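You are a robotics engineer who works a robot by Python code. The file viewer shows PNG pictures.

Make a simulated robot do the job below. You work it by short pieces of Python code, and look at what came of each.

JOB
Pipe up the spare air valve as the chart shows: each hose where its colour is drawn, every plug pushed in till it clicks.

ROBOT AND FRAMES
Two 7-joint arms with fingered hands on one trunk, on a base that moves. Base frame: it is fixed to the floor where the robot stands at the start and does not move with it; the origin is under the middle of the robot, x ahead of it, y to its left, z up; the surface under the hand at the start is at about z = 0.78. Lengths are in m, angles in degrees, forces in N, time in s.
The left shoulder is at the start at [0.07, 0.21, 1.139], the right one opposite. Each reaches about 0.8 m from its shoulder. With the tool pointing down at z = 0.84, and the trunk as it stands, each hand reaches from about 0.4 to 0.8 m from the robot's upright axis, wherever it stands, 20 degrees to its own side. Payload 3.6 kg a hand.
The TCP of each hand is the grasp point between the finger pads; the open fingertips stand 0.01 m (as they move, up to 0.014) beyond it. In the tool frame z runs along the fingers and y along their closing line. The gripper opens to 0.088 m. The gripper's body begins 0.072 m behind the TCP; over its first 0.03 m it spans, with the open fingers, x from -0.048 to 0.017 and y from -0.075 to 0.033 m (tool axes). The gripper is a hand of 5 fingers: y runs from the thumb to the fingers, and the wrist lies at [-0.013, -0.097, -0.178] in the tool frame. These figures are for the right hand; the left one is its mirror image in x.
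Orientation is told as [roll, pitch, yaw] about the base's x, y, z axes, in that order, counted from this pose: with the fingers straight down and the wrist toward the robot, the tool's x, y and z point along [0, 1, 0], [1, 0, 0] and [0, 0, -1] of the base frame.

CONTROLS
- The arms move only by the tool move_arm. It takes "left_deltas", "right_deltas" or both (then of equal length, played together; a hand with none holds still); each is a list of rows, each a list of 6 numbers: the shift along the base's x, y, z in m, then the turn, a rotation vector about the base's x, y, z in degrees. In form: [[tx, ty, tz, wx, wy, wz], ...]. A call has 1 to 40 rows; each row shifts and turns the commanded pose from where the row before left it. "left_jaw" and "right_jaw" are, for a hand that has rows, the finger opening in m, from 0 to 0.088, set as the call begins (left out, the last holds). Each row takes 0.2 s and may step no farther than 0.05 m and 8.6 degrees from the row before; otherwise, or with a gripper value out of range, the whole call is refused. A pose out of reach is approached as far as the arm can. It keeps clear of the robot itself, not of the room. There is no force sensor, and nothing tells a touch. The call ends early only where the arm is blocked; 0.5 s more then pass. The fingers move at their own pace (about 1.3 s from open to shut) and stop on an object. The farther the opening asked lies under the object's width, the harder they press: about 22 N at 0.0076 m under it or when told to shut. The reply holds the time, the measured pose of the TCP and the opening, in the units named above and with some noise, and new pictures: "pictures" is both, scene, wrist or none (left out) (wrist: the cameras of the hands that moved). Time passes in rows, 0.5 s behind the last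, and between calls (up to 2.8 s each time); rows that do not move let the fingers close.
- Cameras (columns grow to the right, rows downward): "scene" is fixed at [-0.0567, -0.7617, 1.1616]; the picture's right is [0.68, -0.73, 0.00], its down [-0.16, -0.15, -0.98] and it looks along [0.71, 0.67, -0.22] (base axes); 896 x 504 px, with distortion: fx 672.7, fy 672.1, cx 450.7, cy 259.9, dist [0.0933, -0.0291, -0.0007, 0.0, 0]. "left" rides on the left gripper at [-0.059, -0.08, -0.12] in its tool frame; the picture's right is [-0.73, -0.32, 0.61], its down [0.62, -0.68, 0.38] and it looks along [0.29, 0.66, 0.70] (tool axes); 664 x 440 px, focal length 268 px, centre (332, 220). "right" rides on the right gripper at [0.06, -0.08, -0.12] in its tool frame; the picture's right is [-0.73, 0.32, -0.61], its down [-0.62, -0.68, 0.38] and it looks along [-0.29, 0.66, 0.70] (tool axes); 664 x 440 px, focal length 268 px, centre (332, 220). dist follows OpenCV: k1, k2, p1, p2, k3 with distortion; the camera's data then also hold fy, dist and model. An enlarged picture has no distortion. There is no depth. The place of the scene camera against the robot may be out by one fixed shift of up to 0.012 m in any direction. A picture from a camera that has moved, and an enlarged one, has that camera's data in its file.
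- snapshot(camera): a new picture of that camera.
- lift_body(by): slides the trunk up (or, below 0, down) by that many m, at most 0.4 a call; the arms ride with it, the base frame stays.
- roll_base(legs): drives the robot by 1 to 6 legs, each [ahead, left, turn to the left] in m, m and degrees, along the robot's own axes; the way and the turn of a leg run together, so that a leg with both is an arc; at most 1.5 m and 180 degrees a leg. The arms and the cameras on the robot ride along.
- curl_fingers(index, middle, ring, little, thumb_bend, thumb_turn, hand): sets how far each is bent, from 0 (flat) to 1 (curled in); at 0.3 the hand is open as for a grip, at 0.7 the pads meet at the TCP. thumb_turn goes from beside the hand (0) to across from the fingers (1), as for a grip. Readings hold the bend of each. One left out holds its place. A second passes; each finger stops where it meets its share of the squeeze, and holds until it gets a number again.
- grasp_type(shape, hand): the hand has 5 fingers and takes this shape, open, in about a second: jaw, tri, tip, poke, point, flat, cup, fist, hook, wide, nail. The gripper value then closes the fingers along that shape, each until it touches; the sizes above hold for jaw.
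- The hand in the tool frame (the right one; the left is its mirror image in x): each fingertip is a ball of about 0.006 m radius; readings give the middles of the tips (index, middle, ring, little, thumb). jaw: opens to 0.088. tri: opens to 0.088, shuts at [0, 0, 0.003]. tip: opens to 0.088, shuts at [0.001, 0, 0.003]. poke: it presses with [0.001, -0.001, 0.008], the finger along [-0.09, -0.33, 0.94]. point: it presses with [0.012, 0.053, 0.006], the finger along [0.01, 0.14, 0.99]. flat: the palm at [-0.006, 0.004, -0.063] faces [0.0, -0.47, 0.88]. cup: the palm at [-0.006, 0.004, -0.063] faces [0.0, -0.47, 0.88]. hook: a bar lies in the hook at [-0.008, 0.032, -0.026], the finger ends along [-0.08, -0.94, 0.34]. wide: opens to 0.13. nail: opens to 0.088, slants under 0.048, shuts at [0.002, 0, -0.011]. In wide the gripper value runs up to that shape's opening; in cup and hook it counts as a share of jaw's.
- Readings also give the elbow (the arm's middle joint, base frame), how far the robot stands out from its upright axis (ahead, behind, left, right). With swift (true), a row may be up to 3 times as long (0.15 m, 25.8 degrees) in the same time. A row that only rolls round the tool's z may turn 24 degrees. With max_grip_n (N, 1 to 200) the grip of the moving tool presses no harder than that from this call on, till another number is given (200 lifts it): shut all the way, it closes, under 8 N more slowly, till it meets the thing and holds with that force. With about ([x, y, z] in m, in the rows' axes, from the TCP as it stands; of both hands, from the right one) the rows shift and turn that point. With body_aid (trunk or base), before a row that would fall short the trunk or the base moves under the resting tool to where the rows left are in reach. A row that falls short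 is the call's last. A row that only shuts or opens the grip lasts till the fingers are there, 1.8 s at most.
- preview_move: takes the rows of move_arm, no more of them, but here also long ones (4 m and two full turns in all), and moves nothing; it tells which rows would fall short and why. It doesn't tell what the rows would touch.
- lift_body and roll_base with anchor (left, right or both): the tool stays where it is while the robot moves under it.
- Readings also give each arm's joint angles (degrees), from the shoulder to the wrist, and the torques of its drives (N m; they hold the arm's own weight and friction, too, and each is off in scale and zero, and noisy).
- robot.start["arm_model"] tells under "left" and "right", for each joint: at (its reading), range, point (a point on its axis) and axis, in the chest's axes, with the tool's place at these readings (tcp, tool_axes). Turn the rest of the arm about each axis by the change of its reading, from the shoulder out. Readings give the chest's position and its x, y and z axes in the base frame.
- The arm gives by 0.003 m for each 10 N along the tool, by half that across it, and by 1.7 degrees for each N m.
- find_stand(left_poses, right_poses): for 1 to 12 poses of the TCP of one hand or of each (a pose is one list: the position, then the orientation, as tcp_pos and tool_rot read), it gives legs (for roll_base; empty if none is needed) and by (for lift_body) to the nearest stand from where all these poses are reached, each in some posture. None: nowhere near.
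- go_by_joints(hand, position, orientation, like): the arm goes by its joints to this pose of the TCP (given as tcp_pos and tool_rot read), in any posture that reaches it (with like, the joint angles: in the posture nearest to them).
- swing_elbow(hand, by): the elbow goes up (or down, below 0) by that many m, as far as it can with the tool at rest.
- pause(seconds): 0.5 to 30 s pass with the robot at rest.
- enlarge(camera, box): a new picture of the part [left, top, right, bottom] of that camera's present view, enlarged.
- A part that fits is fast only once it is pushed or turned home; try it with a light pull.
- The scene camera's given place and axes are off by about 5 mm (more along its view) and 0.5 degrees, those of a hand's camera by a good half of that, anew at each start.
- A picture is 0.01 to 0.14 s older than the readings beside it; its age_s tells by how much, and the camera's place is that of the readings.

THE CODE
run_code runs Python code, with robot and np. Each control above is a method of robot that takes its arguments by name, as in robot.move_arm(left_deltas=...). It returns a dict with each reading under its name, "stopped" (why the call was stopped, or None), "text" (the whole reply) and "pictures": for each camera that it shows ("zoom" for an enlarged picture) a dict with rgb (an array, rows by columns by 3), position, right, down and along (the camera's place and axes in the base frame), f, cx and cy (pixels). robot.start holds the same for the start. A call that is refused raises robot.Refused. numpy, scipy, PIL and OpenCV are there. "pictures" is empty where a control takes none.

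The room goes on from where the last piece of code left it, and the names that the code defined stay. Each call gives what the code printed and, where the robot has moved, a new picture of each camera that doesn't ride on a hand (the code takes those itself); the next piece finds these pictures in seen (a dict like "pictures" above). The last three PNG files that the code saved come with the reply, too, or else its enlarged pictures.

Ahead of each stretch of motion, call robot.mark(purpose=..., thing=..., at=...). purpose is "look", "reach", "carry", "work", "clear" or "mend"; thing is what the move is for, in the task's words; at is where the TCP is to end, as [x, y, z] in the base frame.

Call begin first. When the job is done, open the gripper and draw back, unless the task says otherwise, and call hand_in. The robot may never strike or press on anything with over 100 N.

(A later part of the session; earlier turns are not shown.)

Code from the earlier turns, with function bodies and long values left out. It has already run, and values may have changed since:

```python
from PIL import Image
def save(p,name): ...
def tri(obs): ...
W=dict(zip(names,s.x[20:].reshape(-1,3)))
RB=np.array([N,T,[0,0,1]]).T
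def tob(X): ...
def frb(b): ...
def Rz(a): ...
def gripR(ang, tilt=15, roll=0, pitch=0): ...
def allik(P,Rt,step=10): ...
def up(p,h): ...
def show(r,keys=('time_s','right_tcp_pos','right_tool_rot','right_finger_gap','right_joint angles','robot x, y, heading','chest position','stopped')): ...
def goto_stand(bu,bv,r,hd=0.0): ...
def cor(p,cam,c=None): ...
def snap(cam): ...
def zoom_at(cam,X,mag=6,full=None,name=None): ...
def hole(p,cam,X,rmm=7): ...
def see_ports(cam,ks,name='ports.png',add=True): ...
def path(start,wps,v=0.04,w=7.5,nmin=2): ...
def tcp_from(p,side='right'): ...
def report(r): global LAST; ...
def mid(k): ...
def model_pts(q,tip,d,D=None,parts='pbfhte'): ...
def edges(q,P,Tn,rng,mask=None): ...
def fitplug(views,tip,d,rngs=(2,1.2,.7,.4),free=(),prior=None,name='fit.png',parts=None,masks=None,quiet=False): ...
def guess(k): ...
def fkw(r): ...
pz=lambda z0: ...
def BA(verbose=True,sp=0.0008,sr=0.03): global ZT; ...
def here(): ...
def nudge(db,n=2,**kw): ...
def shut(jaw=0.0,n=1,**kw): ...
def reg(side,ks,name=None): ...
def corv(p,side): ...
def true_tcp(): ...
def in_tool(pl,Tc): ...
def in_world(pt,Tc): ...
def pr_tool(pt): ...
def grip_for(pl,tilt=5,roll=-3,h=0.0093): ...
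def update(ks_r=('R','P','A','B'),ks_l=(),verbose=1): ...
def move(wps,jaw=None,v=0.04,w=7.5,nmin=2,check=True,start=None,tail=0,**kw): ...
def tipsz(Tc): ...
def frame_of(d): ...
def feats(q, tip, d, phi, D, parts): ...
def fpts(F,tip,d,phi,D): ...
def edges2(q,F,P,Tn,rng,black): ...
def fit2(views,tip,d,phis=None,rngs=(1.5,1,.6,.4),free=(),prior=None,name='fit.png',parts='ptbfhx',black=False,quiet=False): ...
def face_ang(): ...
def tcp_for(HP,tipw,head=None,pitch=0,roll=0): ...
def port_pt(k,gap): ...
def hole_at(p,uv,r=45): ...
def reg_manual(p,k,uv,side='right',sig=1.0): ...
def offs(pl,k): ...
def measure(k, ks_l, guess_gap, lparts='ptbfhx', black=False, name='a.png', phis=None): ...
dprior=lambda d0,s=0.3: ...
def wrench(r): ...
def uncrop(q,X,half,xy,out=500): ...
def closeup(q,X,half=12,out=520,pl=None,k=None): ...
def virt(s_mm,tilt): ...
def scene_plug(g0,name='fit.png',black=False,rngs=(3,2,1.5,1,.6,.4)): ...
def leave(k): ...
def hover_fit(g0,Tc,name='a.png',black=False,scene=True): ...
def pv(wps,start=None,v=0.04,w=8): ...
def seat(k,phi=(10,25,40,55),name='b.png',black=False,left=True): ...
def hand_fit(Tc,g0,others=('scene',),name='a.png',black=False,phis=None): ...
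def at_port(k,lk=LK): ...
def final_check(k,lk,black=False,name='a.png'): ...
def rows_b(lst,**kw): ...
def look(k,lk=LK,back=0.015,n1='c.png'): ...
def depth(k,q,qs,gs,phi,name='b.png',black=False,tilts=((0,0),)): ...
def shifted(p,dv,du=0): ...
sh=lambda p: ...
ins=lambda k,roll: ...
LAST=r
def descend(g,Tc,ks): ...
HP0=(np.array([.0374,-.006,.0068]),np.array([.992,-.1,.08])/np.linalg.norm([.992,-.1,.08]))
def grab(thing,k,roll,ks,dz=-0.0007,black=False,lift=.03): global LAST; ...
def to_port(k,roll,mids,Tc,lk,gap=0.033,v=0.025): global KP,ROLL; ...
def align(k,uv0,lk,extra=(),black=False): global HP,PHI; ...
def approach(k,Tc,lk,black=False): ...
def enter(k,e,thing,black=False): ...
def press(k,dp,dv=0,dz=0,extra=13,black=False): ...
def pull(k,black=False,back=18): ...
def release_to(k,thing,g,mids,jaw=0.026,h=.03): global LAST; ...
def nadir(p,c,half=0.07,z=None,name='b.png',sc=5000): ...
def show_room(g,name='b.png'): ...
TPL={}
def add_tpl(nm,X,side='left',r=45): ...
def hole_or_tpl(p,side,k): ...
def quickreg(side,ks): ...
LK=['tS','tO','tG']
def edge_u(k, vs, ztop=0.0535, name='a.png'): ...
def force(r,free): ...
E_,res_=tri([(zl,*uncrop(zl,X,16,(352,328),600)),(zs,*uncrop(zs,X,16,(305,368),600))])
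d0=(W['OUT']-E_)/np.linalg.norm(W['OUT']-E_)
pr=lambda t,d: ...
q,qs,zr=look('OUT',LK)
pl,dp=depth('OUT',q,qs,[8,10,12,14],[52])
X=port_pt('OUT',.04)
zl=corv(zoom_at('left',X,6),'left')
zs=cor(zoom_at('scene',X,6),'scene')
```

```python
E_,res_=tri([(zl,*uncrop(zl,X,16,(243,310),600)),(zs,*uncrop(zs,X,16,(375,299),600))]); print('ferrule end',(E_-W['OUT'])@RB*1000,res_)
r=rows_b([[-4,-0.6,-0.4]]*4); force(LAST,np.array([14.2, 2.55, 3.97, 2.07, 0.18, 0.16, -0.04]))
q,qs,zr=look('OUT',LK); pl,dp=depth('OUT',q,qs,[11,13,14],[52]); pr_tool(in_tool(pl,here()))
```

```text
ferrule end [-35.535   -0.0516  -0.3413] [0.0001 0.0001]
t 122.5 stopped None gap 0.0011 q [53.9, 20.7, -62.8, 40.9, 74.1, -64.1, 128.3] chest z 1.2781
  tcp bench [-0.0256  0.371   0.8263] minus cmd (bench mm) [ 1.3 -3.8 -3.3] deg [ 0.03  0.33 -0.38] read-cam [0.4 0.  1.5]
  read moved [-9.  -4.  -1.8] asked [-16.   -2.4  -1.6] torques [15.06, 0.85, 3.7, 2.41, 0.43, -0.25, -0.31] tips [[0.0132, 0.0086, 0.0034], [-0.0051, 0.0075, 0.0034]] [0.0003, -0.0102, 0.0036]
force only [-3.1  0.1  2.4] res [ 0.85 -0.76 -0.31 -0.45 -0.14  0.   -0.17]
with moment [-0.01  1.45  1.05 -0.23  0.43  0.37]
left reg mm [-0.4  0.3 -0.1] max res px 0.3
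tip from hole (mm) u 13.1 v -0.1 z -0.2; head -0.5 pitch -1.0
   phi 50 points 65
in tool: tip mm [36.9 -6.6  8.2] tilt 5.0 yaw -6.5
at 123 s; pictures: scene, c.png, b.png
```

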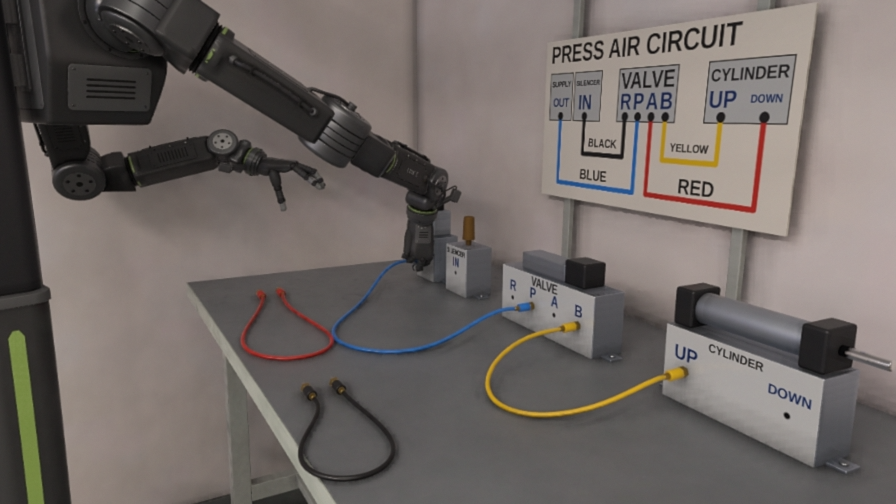

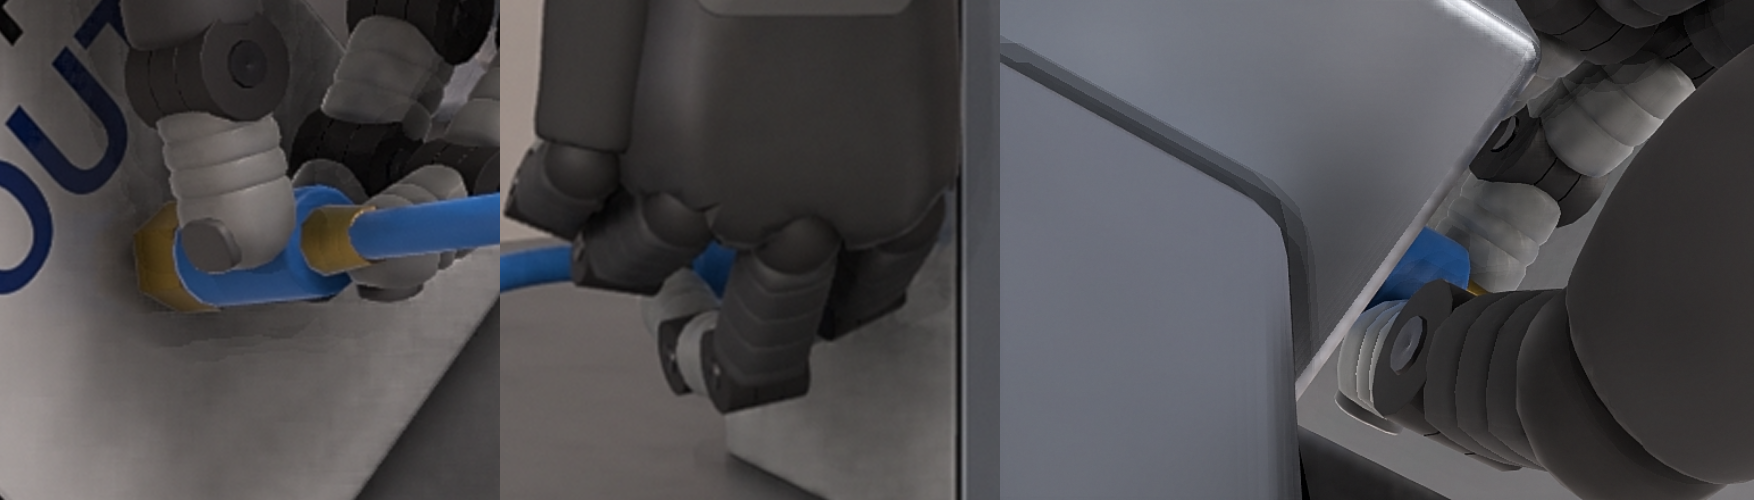

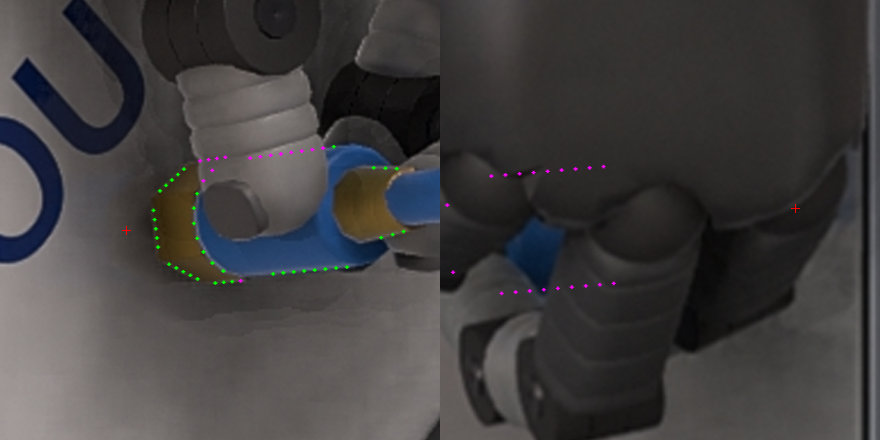

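```python
k1=scene_plug(guess('k1'),'a.png',black=True); k2=scene_plug(guess('k2'),'b.png',black=True); gk1,gk2=grip_for(k1,h=.009),grip_for(k2,h=.009)
insH=lambda k,roll:[tcp_for(HP0,port_pt(k,x),roll=roll) for x in(.03,-.03)]
def pvr(wps):
    return robot.preview_move(right_deltas=path(here(),wps,.049,8.4)[:40])['text'].split('right fingertips')[0].strip()
for nm,mids in {'direct':[],'mid':[(frb([-0.22,0.12,0.89]),gripR(45,5,25))],'turn early':[(frb([-0.18,0.25,0.89]),gripR(75,5,10))],'turn late':[(frb([-0.28,0.0,0.9]),gripR(25,5,35))],'high':[(frb([-0.2,0.1,1.0]),gripR(70,5,10))]}.items():
    print(nm,'|',pv([leave('OUT')]+mids+[up(gk1,.03),gk1,(frb([-0.22,-0.04,.86]),gripR(45,5,8))]+insH('R',18)))
for nm,gp in(('k1',gk1),('k2',gk2)):
    print(nm)
    for mg,qq,el in allik(np.array(LAST['chest axes'])@(gp[0]-np.array(LAST['chest position'])),np.array(LAST['chest axes'])@gp[1],15):
        if qq[5]<0: print('   ',np.round(qq),round(mg),np.round(el,2))
```

```text
tip [-0.3788 -0.0961  0.7904] head 91.5 pitch 3.1 phi 8 score 0.27 {} sd [0.16 0.22 0.11 0.12 0.15]
tip [-0.4178 -0.0964  0.7906] head 91.2 pitch 3.3 phi 1 score 0.22 {} sd [0.15 0.22 0.11 0.13 0.17]
direct | right hand would fall short: row 2, 3 (row 2: joint 3, 7 at its end (1 is at the shoulder); short by 0.023 m and 4.0 degrees; another posture of the arm reaches the last pose; with body_aid the robot looks for a place from which the rows are in reach)
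mid | right hand would fall short: row 3, 4 (row 3: joint 3, 7 at its end (1 is at the shoulder); short by 0.019 m and 3.0 degrees; another posture of the arm reaches the last pose; with body_aid the robot looks for a place from which the rows are in reach)
turn early | right hand would fall short: row 3, 4 (row 3: joint 3, 7 at its end (1 is at the shoulder); short by 0.022 m and 1.0 degrees; another posture of the arm reaches the last pose; with body_aid the robot looks for a place from which the rows are in reach)
turn late | right hand would fall short: row 3, 4 (row 3: joint 3, 7 at its end (1 is at the shoulder); short by 0.018 m and 7.0 degrees; another posture of the arm reaches the last pose; with body_aid the robot looks for a place from which the rows are in reach)
high | right hand would fall short: row 5, 6, 7 (row 5: joint 2, 3, 7 at its end (1 is at the shoulder); short by 0.159 m and 39.0 degrees; another posture of the arm reaches the last pose; with body_aid the robot looks for a place from which the rows are in reach)
k1
    [-62.  28.  37.  94.  98. -25. -51.] 4 [-0.15 -0.37 -0.15]
    [-54.  20.  44.  94.  87. -37. -50.] 12 [-0.15 -0.33 -0.18]
    [-46.  13.  53.  94.  79. -48. -52.] 20 [-0.13 -0.3  -0.22]
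    [-37.   7.  62.  94.  71. -59. -55.] 22 [-0.1  -0.27 -0.25]
    [-27.   2.  71.  94.  63. -69. -60.] 12 [-0.06 -0.25 -0.28]
    [-16.  -0.  82.  94.  55. -78. -66.] 3 [-0.01 -0.24 -0.3 ]
k2
    [-64.  22.  39.  95. 103. -27. -59.] 2 [-0.17 -0.34 -0.14]
    [-57.  14.  47.  95.  91. -38. -57.] 9 [-0.16 -0.31 -0.18]
    [-48.   8.  56.  95.  82. -50. -58.] 18 [-0.14 -0.27 -0.21]
    [-39.   2.  65.  95.  74. -61. -60.] 20 [-0.11 -0.25 -0.25]
    [-28.  -1.  76.  95.  65. -71. -65.] 10 [-0.07 -0.23 -0.27]
at 123 s; pictures: scene, a.png, b.png
```

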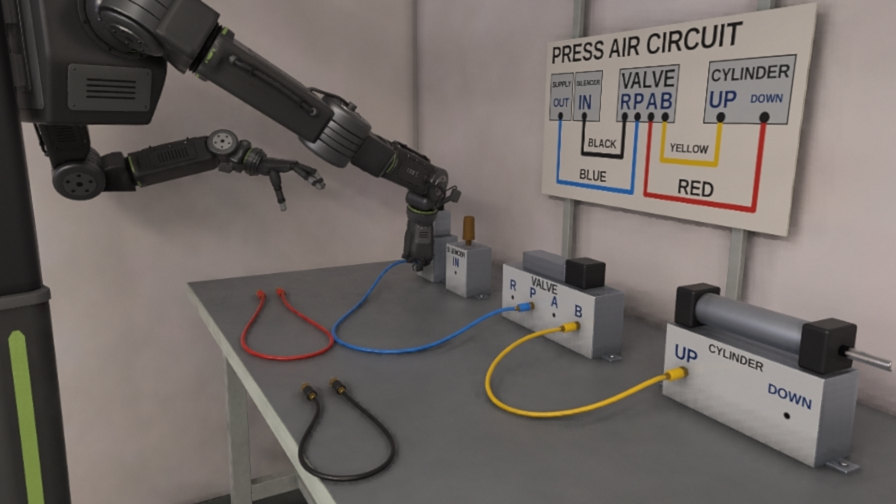

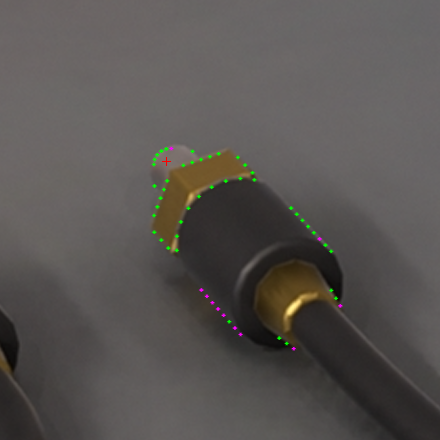

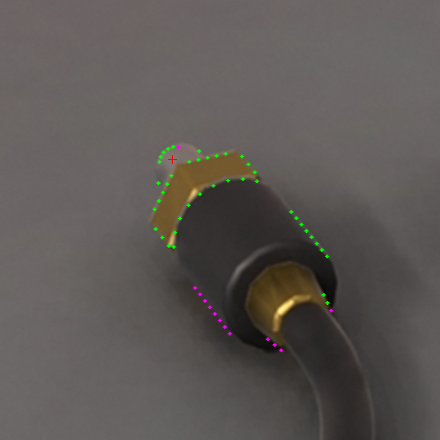

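```python
cb=tob([*LAST['robot x, y, heading'][:2],0]); print(cb)
def short(t_): return 'ok' if 'every row' in t_ else t_.split('short: ')[1].split(';')[0][:70]+t_.split(';')[1][:30]
for bu,bv in [(-0.675,0.28),(-0.675,0.24),(-0.675,0.2),(-0.69,0.28),(-0.69,0.24),(-0.69,0.2),(-0.70,0.24)]:
    s2=lambda L_:[shifted(p,bv-cb[1],bu-cb[0]) for p in L_]
    a=pv([leave('OUT')]+s2([up(gk1,.06),gk1,(frb([-0.22,-0.04,.86]),gripR(45,5,8))]+insH('R',20)))
    b=pv([leave('OUT')]+s2(insH('R',20)[:1]+[up(gk2,.03),gk2,(frb([-0.22,0.08,.86]),gripR(45,5,20))]+insH('IN',48)))
    print(bu,bv,'|',short(a),'|',short(b))
```

```text
[-0.673   0.3262  0.    ]
-0.675 0.28 | ok | ok
-0.675 0.24 | ok | ok
-0.675 0.2 | ok | ok
-0.69 0.28 | ok | ok
-0.69 0.24 | ok | ok
-0.69 0.2 | ok | row 7 (row 7: the arm is stretched short by 0.007 m and 0.0 degr
-0.7 0.24 | ok | row 7 (row 7: the arm is stretched short by 0.007 m and 0.0 degr
at 123 s; pictures: scene
```

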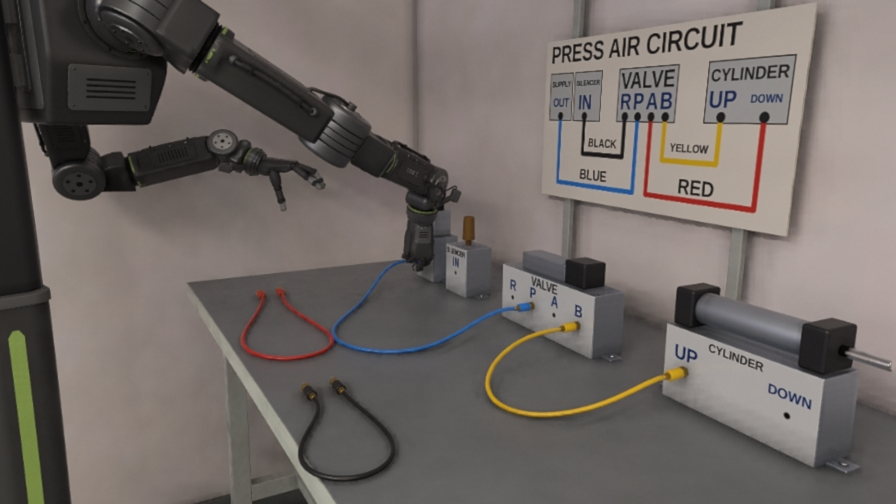

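```python
bu,bv=-0.68,0.26
s1=lambda p:shifted(p,bv-cb[1],bu-cb[0])
wps=[leave('OUT'),(frb([-0.2,0.19,0.89]),gripR(42,5,26)),s1(up(gk1,.06))]
print(pv(wps+[s1(p) for p in [gk1,(frb([-0.22,-0.04,.86]),gripR(45,5,8))]+insH('R',20)]))
robot.mark(purpose='clear',thing='blue plug in supply OUT',at=wps[0][0].tolist())
LAST=robot.move_arm(right_deltas=[[0.]*6],right_jaw=0.026)
robot.mark(purpose='reach',thing='black hose, first plug',at=gk1[0].tolist())
wps[0]=leave('OUT'); r=move(wps,v=0.04,w=7.8)
r=goto_stand(bu,bv,LAST); show(r); LAST=r
r=robot.pause(seconds=0.5); report(r)
save(snap('right'),'a.png'); save(snap('left'),'b.png')
```

```text
every row is in reach
t 128.6 stopped None gap 0.0279 q [37.5, 104.9, -124.3, 117.4, -67.9, -39.7, 162.5] chest z 1.277
  tcp bench [-0.3739 -0.068   0.8527] minus cmd (bench mm) [-3.1 -0.2  1.9] deg [-0.1  -0.01  0.  ] read-cam [2.  0.5 0. ]
{'time_s': 130.1, 'right_tcp_pos': [0.4637, -0.0958, 0.8524], 'right_tool_rot': [5.1, -3.1, -16.8], 'right_finger_gap': 0.0279, 'right_joint angles': [37.6, 104.9, -124.2, 117.4, -67.7, -39.6, 162.4], 'robot x, y, heading': [0.3005, 0.3779, -0.2], 'chest position': [0.3026, 0.374, 1.2762], 'stopped': None}
t 130.6 stopped None gap 0.0279 q [37.6, 104.9, -124.2, 117.4, -67.7, -39.6, 162.3] chest z 1.2773
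  tcp bench [-0.3776 -0.1332  0.8522] minus cmd (bench mm) [ -6.8 -65.4   1.4] deg [-0.15  0.12  0.27] read-cam [-0.8  0.7 -0.3]
at 131 s; pictures: scene, a.png, b.png
```

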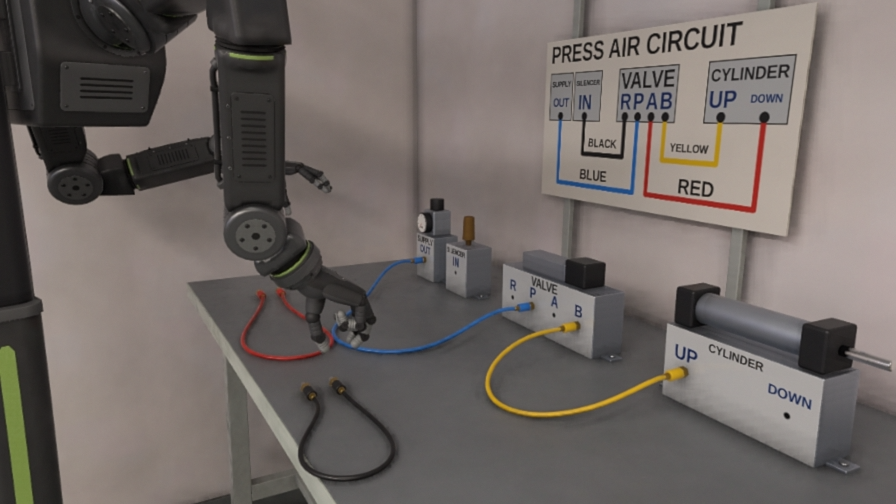

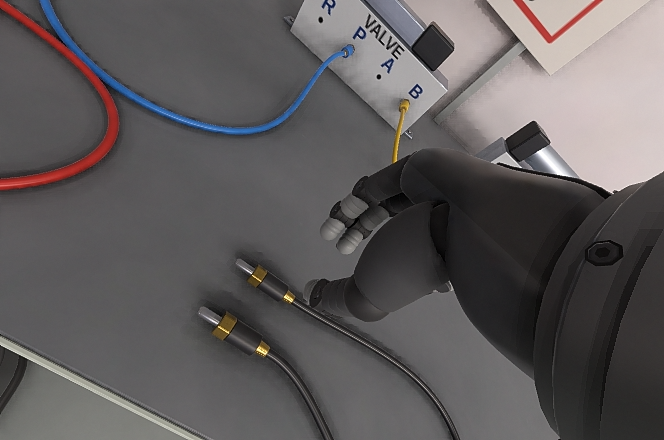

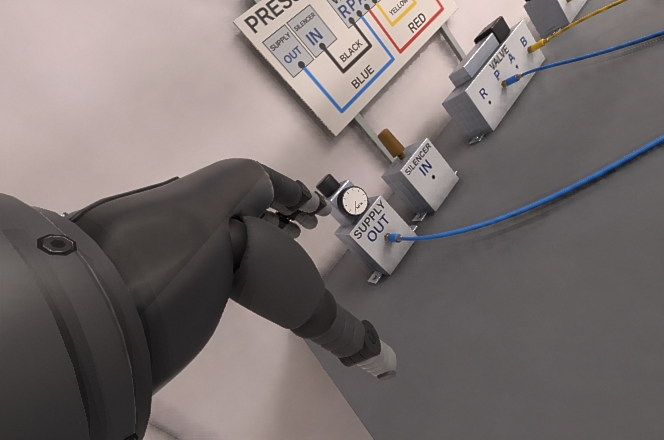

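```python
Tc=update(('R','A'),('IN','R','A'),0)
seat('OUT',name='c.png'); seat('P',name='b.png')
k1=hover_fit(k1,Tc,'a.png',black=True); k2=hover_fit(k2,Tc,None,black=True); gk1=grip_for(k1,h=.009)
print(pv([gk1,up(gk1,.03),(frb([-0.22,-0.04,.86]),gripR(45,5,8))]+insH('R',20),Tc))
```

```text
right R [-3.4  2.7] 704
right A [-3.7  1.5] 584
left IN [5.7 1.2] 363
left R [4.3 0.4] 251
left A [ 3.6 -0.1] 212
OUT tip from hole (mm) u 13.8 v 0.2 z -0.0; head 1.4 pitch 0.5
P tip from hole (mm) u 14.0 v 0.3 z 0.1; head -0.1 pitch 0.6
tip [-0.3778 -0.0932  0.7893] head 91.7 pitch 3.3 phi 11 score 0.43 {} sd [0.02 0.03 0.03 0.09 0.14]
tip [-0.4168 -0.0936  0.789 ] head 90.7 pitch 2.6 phi 3 score 0.52 {} sd [0.02 0.02 0.03 0.08 0.18]
every row is in reach
at 131 s; pictures: scene, c.png, b.png, a.png
```

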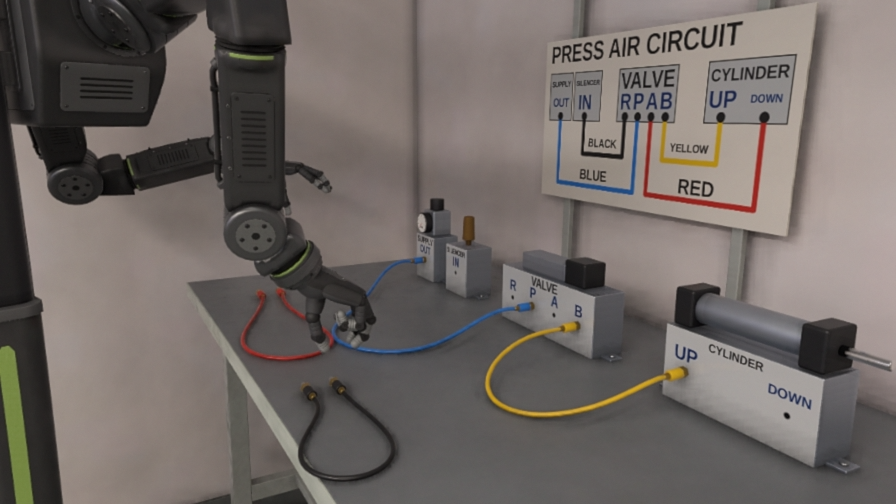

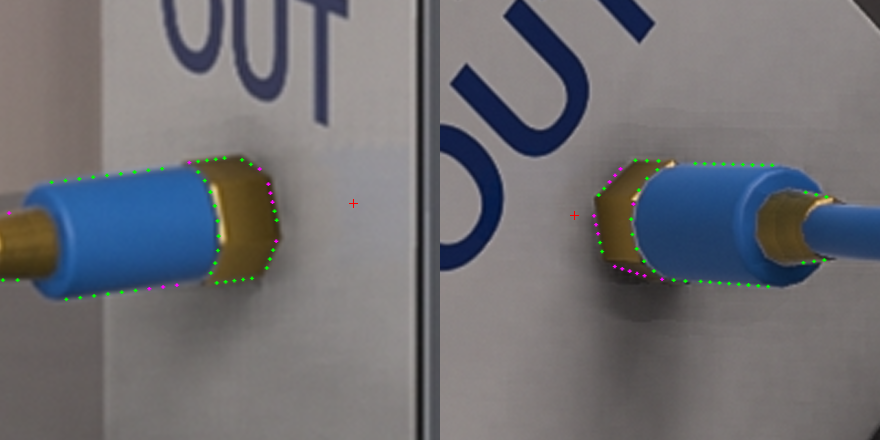

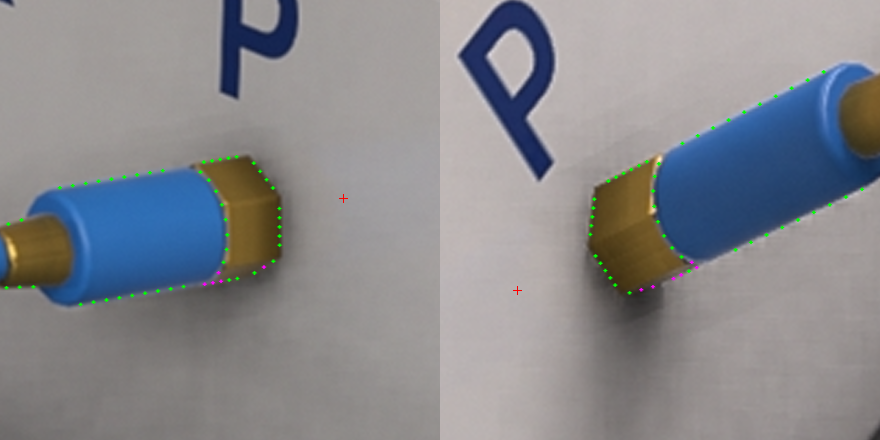

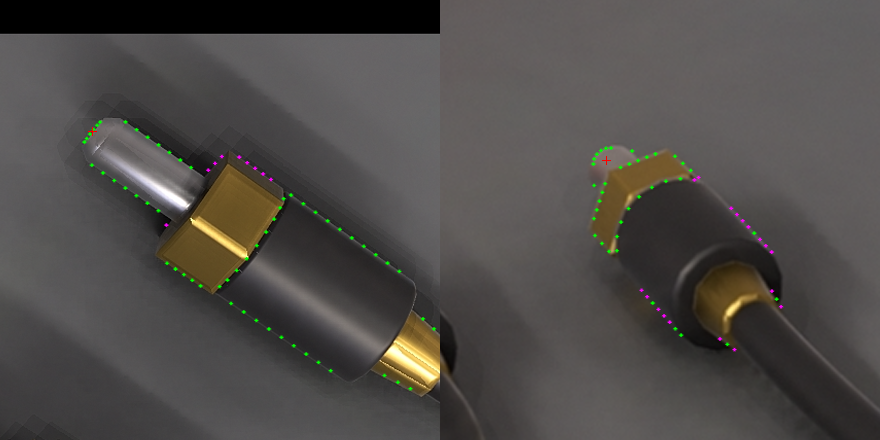

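```python
Tc=descend(gk1,Tc,('R','A'))
```

```text
t 132.3 stopped None gap 0.0279 q [35.7, 90.3, -128.4, 106.3, -65.1, -48.0, 166.9] chest z 1.2767
  tcp bench [-0.3761 -0.1305  0.7915] minus cmd (bench mm) [0.6 0.7 0.7] deg [-0.06 -0.09  0.18] read-cam [-0.3 -0.3 -1.1]
right A [ 1.5 -6.6] 814
true-goal bench [ 0.4  0.1 -0.3] tool [0.  0.4 0.3] [[0.0071, 0.0193, 0.0025], [-0.0069, 0.0193, 0.0028], [-0.0202, -0.0059, -0.0455], [-0.0308, -0.007, -0.0515], [0.0002, -0.02, 0.0021]]
tip centres over table mm [7.8 6.3 5.5]
at 132 s; pictures: scene, ports.png, a.png
```

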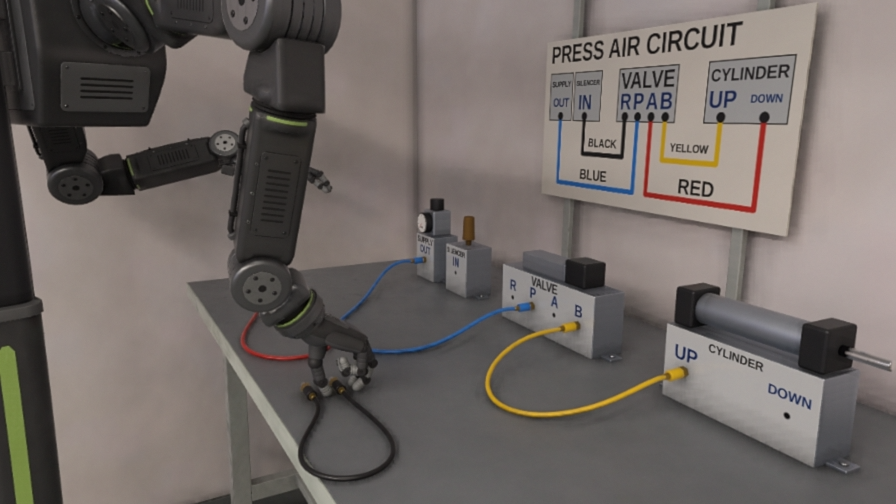

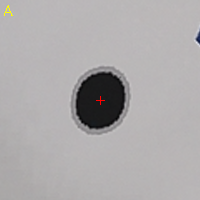

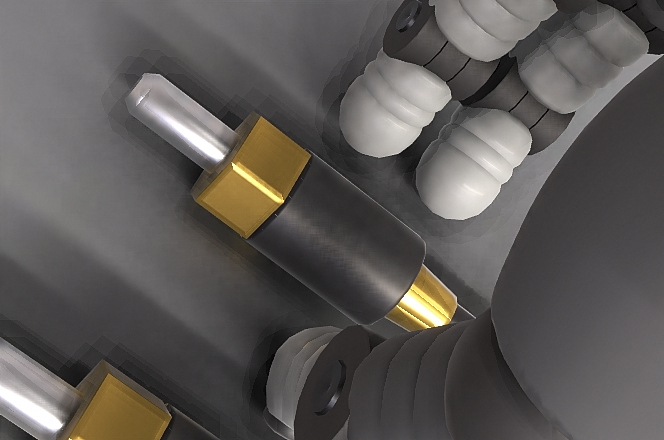

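```python
import inspect
print(here(), tob(here()[0]) if isinstance(here(),tuple) else '')
```

```text
(array([ 0.4662, -0.0919,  0.7907]), array([[ 0.2814,  0.9566,  0.076 ],
       [ 0.9558, -0.2864,  0.067 ],
       [ 0.0859,  0.0538, -0.9948]])) [-0.3762 -0.1307  0.7907]
at 132 s; pictures: none, as the robot has not moved
```

```python
robot.mark(purpose='reach',thing='black hose, first plug',at=[float(x) for x in Tc[0]])
Tc,HP=grab('black hose, first plug to valve R','R',20,('R','A'),dz=-0.0003,black=True)
print(HP, HP0)
```

```text
t 134.4 stopped None gap 0.0067 q [35.6, 90.3, -128.5, 106.4, -65.0, -48.0, 166.8] chest z 1.2767
  tcp bench [-0.3771 -0.1295  0.7909] minus cmd (bench mm) [-0.4  1.7  0.2] deg [-0.32  0.17  0.07] read-cam [-0.9 -0.1  1.4]
[0.0071, 0.0083, 0.003] [-0.0083, 0.007, 0.0035] [-0.0003, -0.0125, 0.0025]
t 136.1 stopped None gap 0.0067 q [36.2, 97.0, -126.1, 111.7, -66.2, -44.4, 164.3] chest z 1.2766
  tcp bench [-0.3762 -0.1317  0.8189] minus cmd (bench mm) [ 1.5 -1.9 -3. ] deg [ 0.16 -0.11  0.05] read-cam [-0.3  0.9  0.6]
[0.0071, 0.0083, 0.003] [-0.0083, 0.007, 0.0035] [-0.0014, -0.0135, 0.0026]
right A [-1.9  0.6] 702
tip [-0.3819 -0.0949  0.8155] head 97.4 pitch 1.8 phi 24 score 0.38 {} sd [0.04 0.03 0.05 0.15 0.17]
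in tool: tip mm [36.7 -4.4  6.8] tilt 2.8 yaw -5.5
(array([ 0.0367, -0.0044,  0.0068]), array([ 0.9942, -0.0961,  0.048 ])) (array([ 0.0374, -0.006 ,  0.0068]), array([ 0.9918, -0.1   ,  0.08  ]))
at 136 s; pictures: scene, b.png, ports.png, a.png
```

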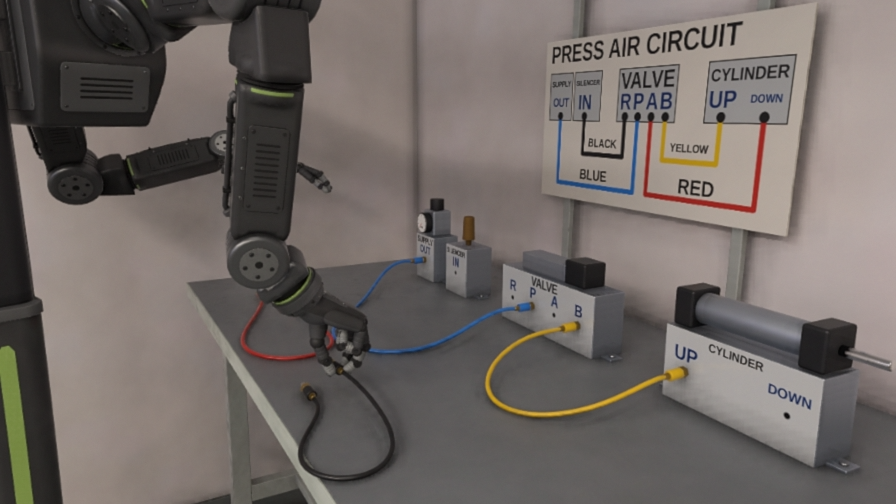

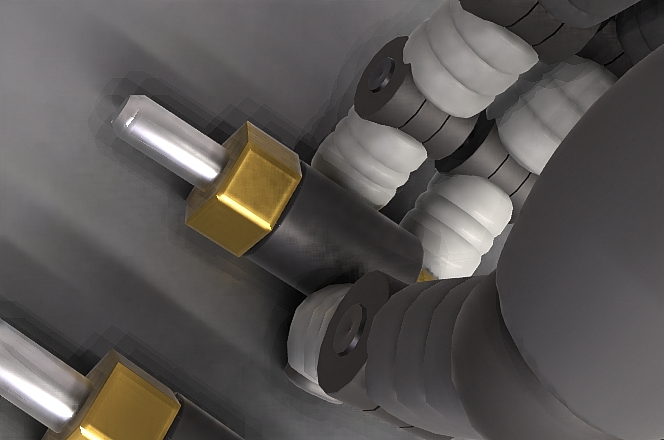

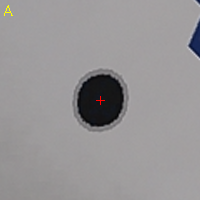

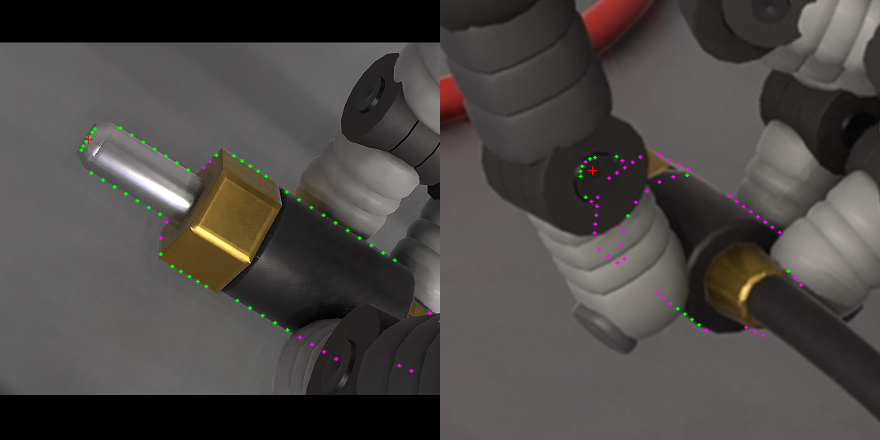

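```python
zh,uv=to_port('R',20,[(frb([-0.22,-0.04,.86]),gripR(45,5,8))],Tc,['IN','R'])
print(uv)
```

```text
every row is in reach
t 140.8 stopped None gap 0.0066 q [58.7, 53.0, -87.2, 70.1, 65.1, -74.4, 139.1] chest z 1.2769
  tcp bench [-0.0699  0.026   0.8311] minus cmd (bench mm) [-0.1  2.4  1.3] deg [-0.27 -0.08 -0.06] read-cam [ 0.3  0.3 -0.4]
[[0.0071, 0.0083, 0.003], [-0.0083, 0.007, 0.0035], [-0.0214, -0.0055, -0.0549], [-0.0305, -0.005, -0.0585], [-0.0012, -0.0119, 0.0022]]
left reg mm [-0.7  0.3 -0.7] max res px 0.2
predicted [330.7708 219.7488]
[330.7708 219.7488]
at 141 s; pictures: scene, b.png, c.png, a.png
```

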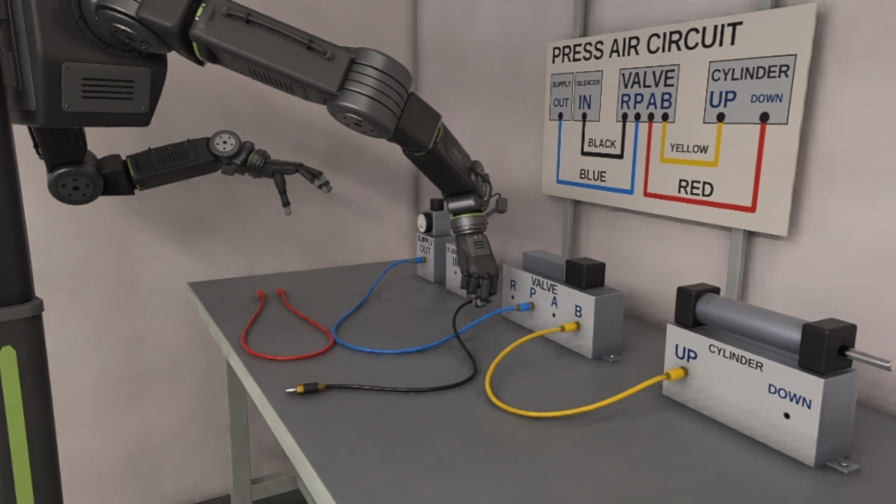

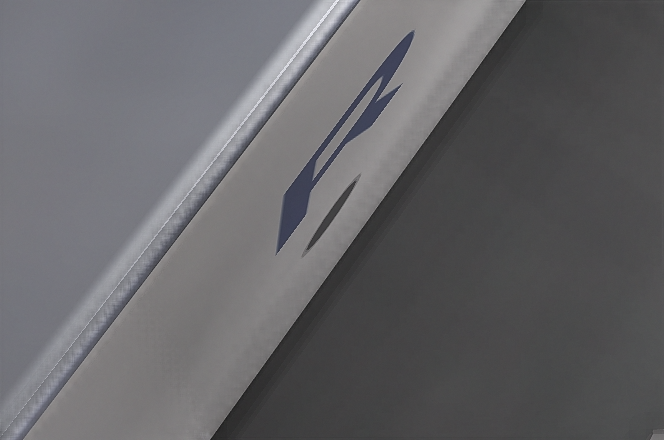

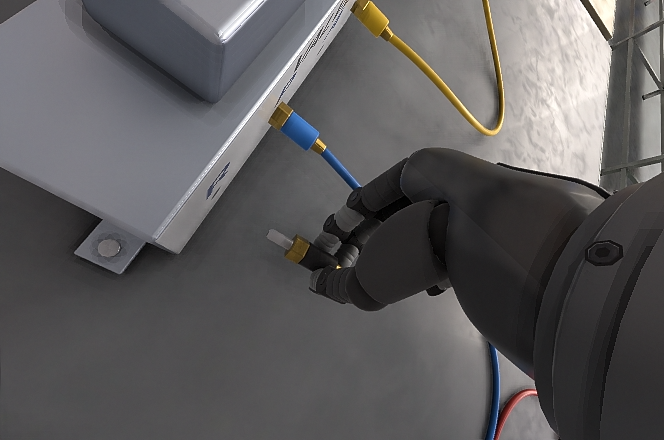

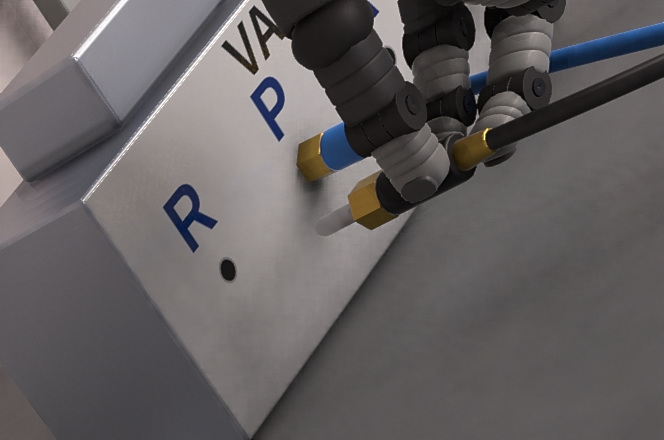

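```python
Tc=align('R',(331.6,215.8),['IN','R'],black=True)
```

```text
hole R [331.2252 215.7195] 524
left IN [ 1.5 -0.3] 360
left R [ 0.4 -0. ] 248
tip [-0.0324  0.0298  0.8267] head 1.2 pitch -2.6 phi 57 score 0.50 {} sd [0.02 0.02 0.02 0.09 0.08]
in tool: tip mm [36.9 -5.4  7.2] tilt 6.1 yaw -5.5
tip from hole (mm) u -32.9 v 3.6 z 1.0; head 1.0 pitch -2.6
at 141 s; pictures: portsl.png, c.png
```

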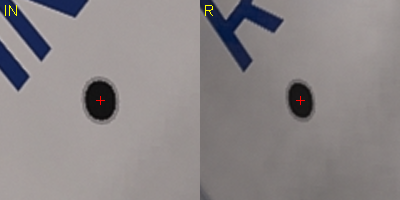

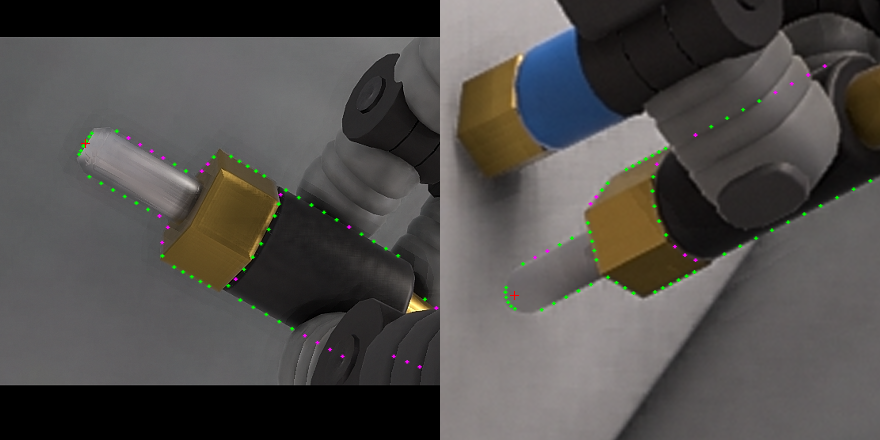

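```python
add_tpl('tR',W['R']+np.array([0,0,0.021]))
Image.fromarray(TPL['tR'][1]).resize((360,360)).save('c.png')
LK=['IN','tR']
pl,e=approach('R',Tc,LK,black=True)
```

```text
t 142.4 stopped None gap 0.0066 q [58.8, 49.6, -86.2, 61.8, 64.2, -71.3, 136.5] chest z 1.2769
  tcp bench [-0.0398  0.0197  0.8273] minus cmd (bench mm) [ 0.5 -3.7 -0.6] deg [-0.06  0.08  0.04] read-cam [-0.  -0.  -1.1]
[11.36, 4.67, 4.34, -0.16, -0.26, 0.01, -0.11]
left reg mm [-0.7  0.4 -0.7] max res px 0.1
by readings: tip from hole (mm) u -2.5 v -3.7 z -1.4; head 0.0 pitch 0.4
by pictures: tip from hole (mm) u -2.7 v -3.8 z -1.6; head 0.2 pitch 0.1
at 143 s; pictures: scene, c.png, a.png, b.png
```

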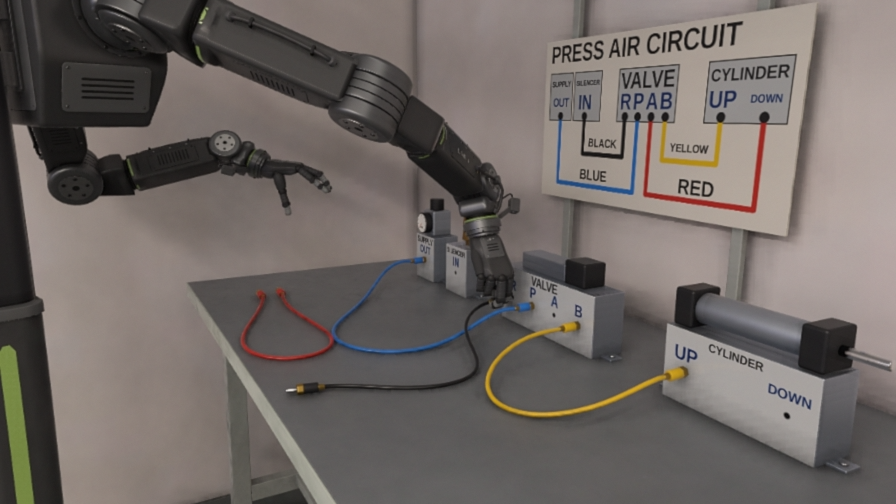

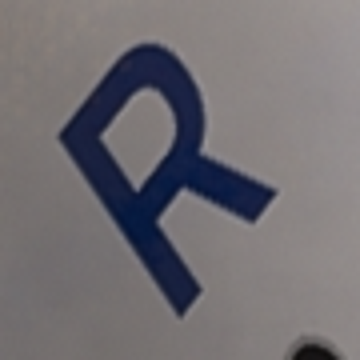

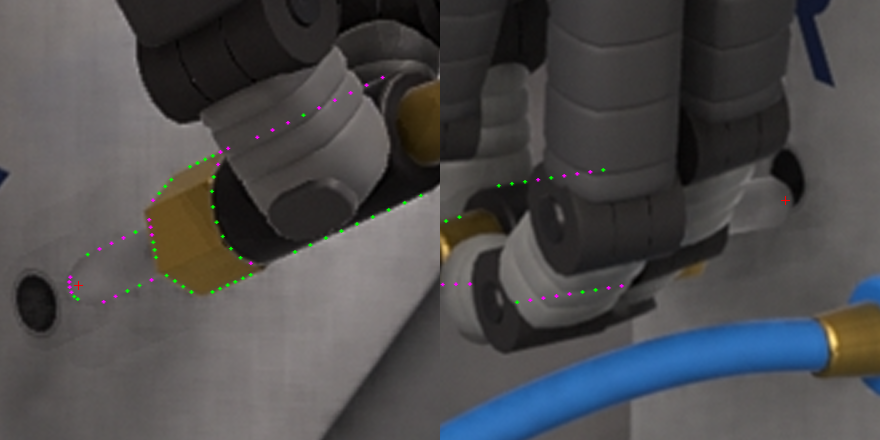

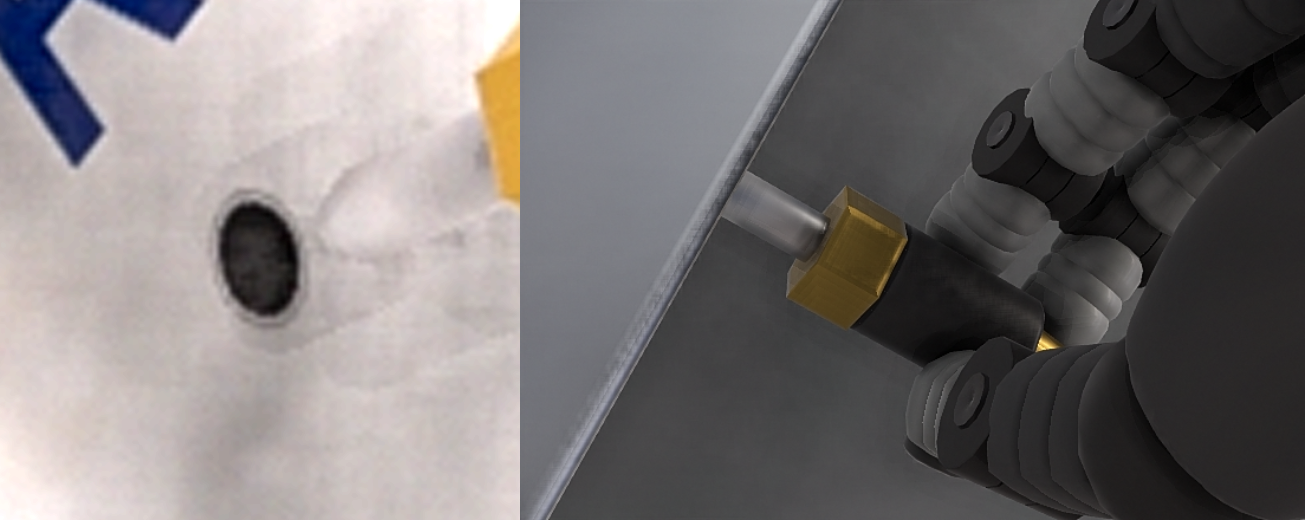

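```python
r=rows_b([[0.4,1.85,0.75],[0.6,1.85,0.75]])
pl,e=final_check('R',LK,black=True)
```

```text
t 143.4 stopped None gap 0.0066 q [59.0, 49.0, -86.1, 61.4, 64.1, -71.7, 136.6] chest z 1.2769
  tcp bench [-0.0392  0.0252  0.8278] minus cmd (bench mm) [ 0.1 -1.9 -1.6] deg [-0.05  0.07 -0.12] read-cam [ 0.7 -1.6  0.4]
  read moved [1.8 4.2 2. ] asked [1.  3.7 1.5] torques [12.51, 4.56, 4.6, -0.3, -0.2, -0.09, -0.11] tips [[0.0071, 0.0083, 0.003], [-0.0083, 0.007, 0.0035]] [-0.0012, -0.0119, 0.0022]
left reg mm [-0.6  0.4 -0.6] max res px 0.1
by readings: tip from hole (mm) u -1.1 v 0.7 z 0.2; head -0.1 pitch 0.4
by pictures: tip from hole (mm) u -3.4 v 3.6 z 0.5; head 1.1 pitch 0.2
at 143 s; pictures: scene, a.png, b.png
```

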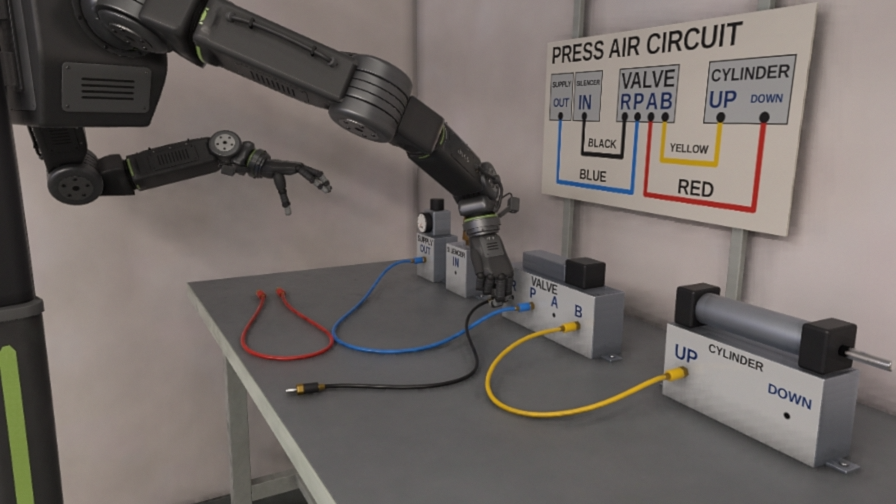

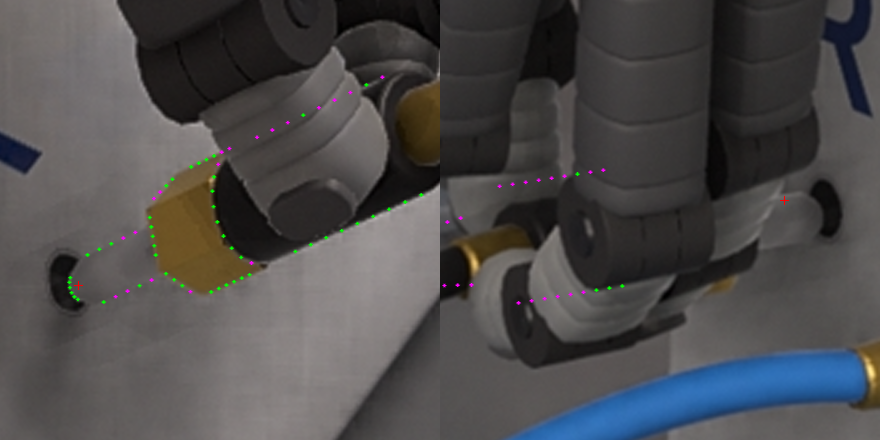

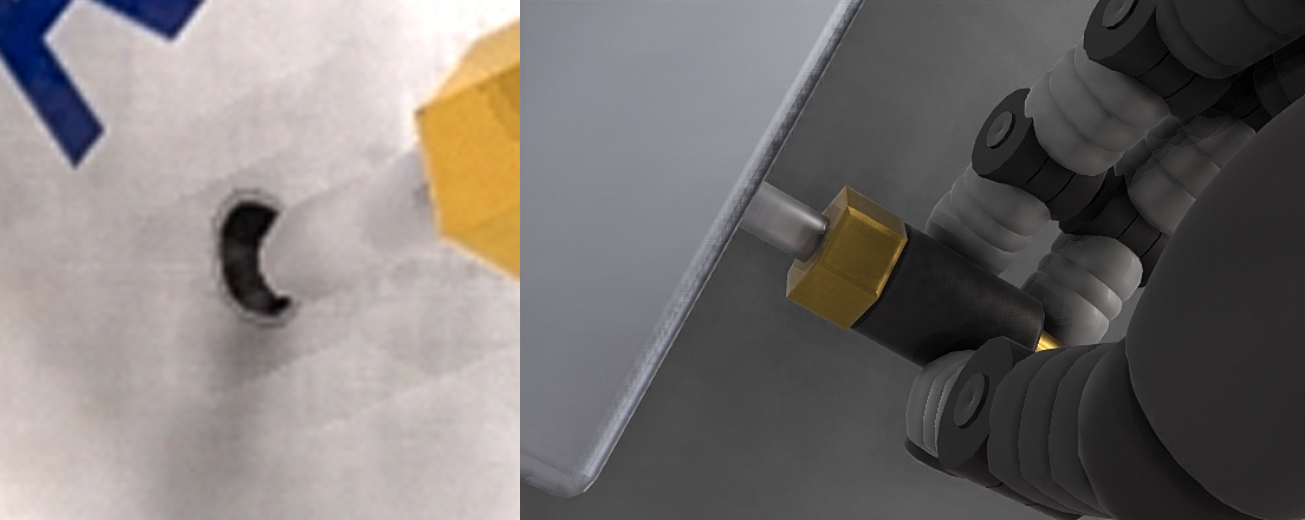

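```python
dp=enter('R',[-1.5,0.2,0.0],'black hose plug into valve R',black=True)
```

```text
t 144.8 stopped None gap 0.0066 q [59.3, 47.4, -85.7, 58.4, 64.4, -71.7, 134.9] chest z 1.2764
  tcp bench [-0.0319  0.0242  0.8284] minus cmd (bench mm) [-0.6 -2.8 -0.9] deg [-0.18  0.08 -0.02] read-cam [-0.1  0.5 -1.1]
  read moved [ 5.9  0.7 -0.9] asked [ 8.  -0.2  0. ] torques [14.81, 3.89, 5.34, -0.39, -0.65, 0.9, 0.03] tips [[0.0071, 0.0083, 0.003], [-0.0083, 0.007, 0.0035]] [-0.0012, -0.0119, 0.0022]
left reg mm [-0.7  0.4 -0.7] max res px 0.1
tip from hole (mm) u 4.6 v -0.4 z -0.1; head -1.0 pitch -0.1
   phi 55 points 81
in tool: tip mm [36.5 -4.1  6.5] tilt 6.3 yaw -4.4
at 145 s; pictures: scene, c.png, b.png
```

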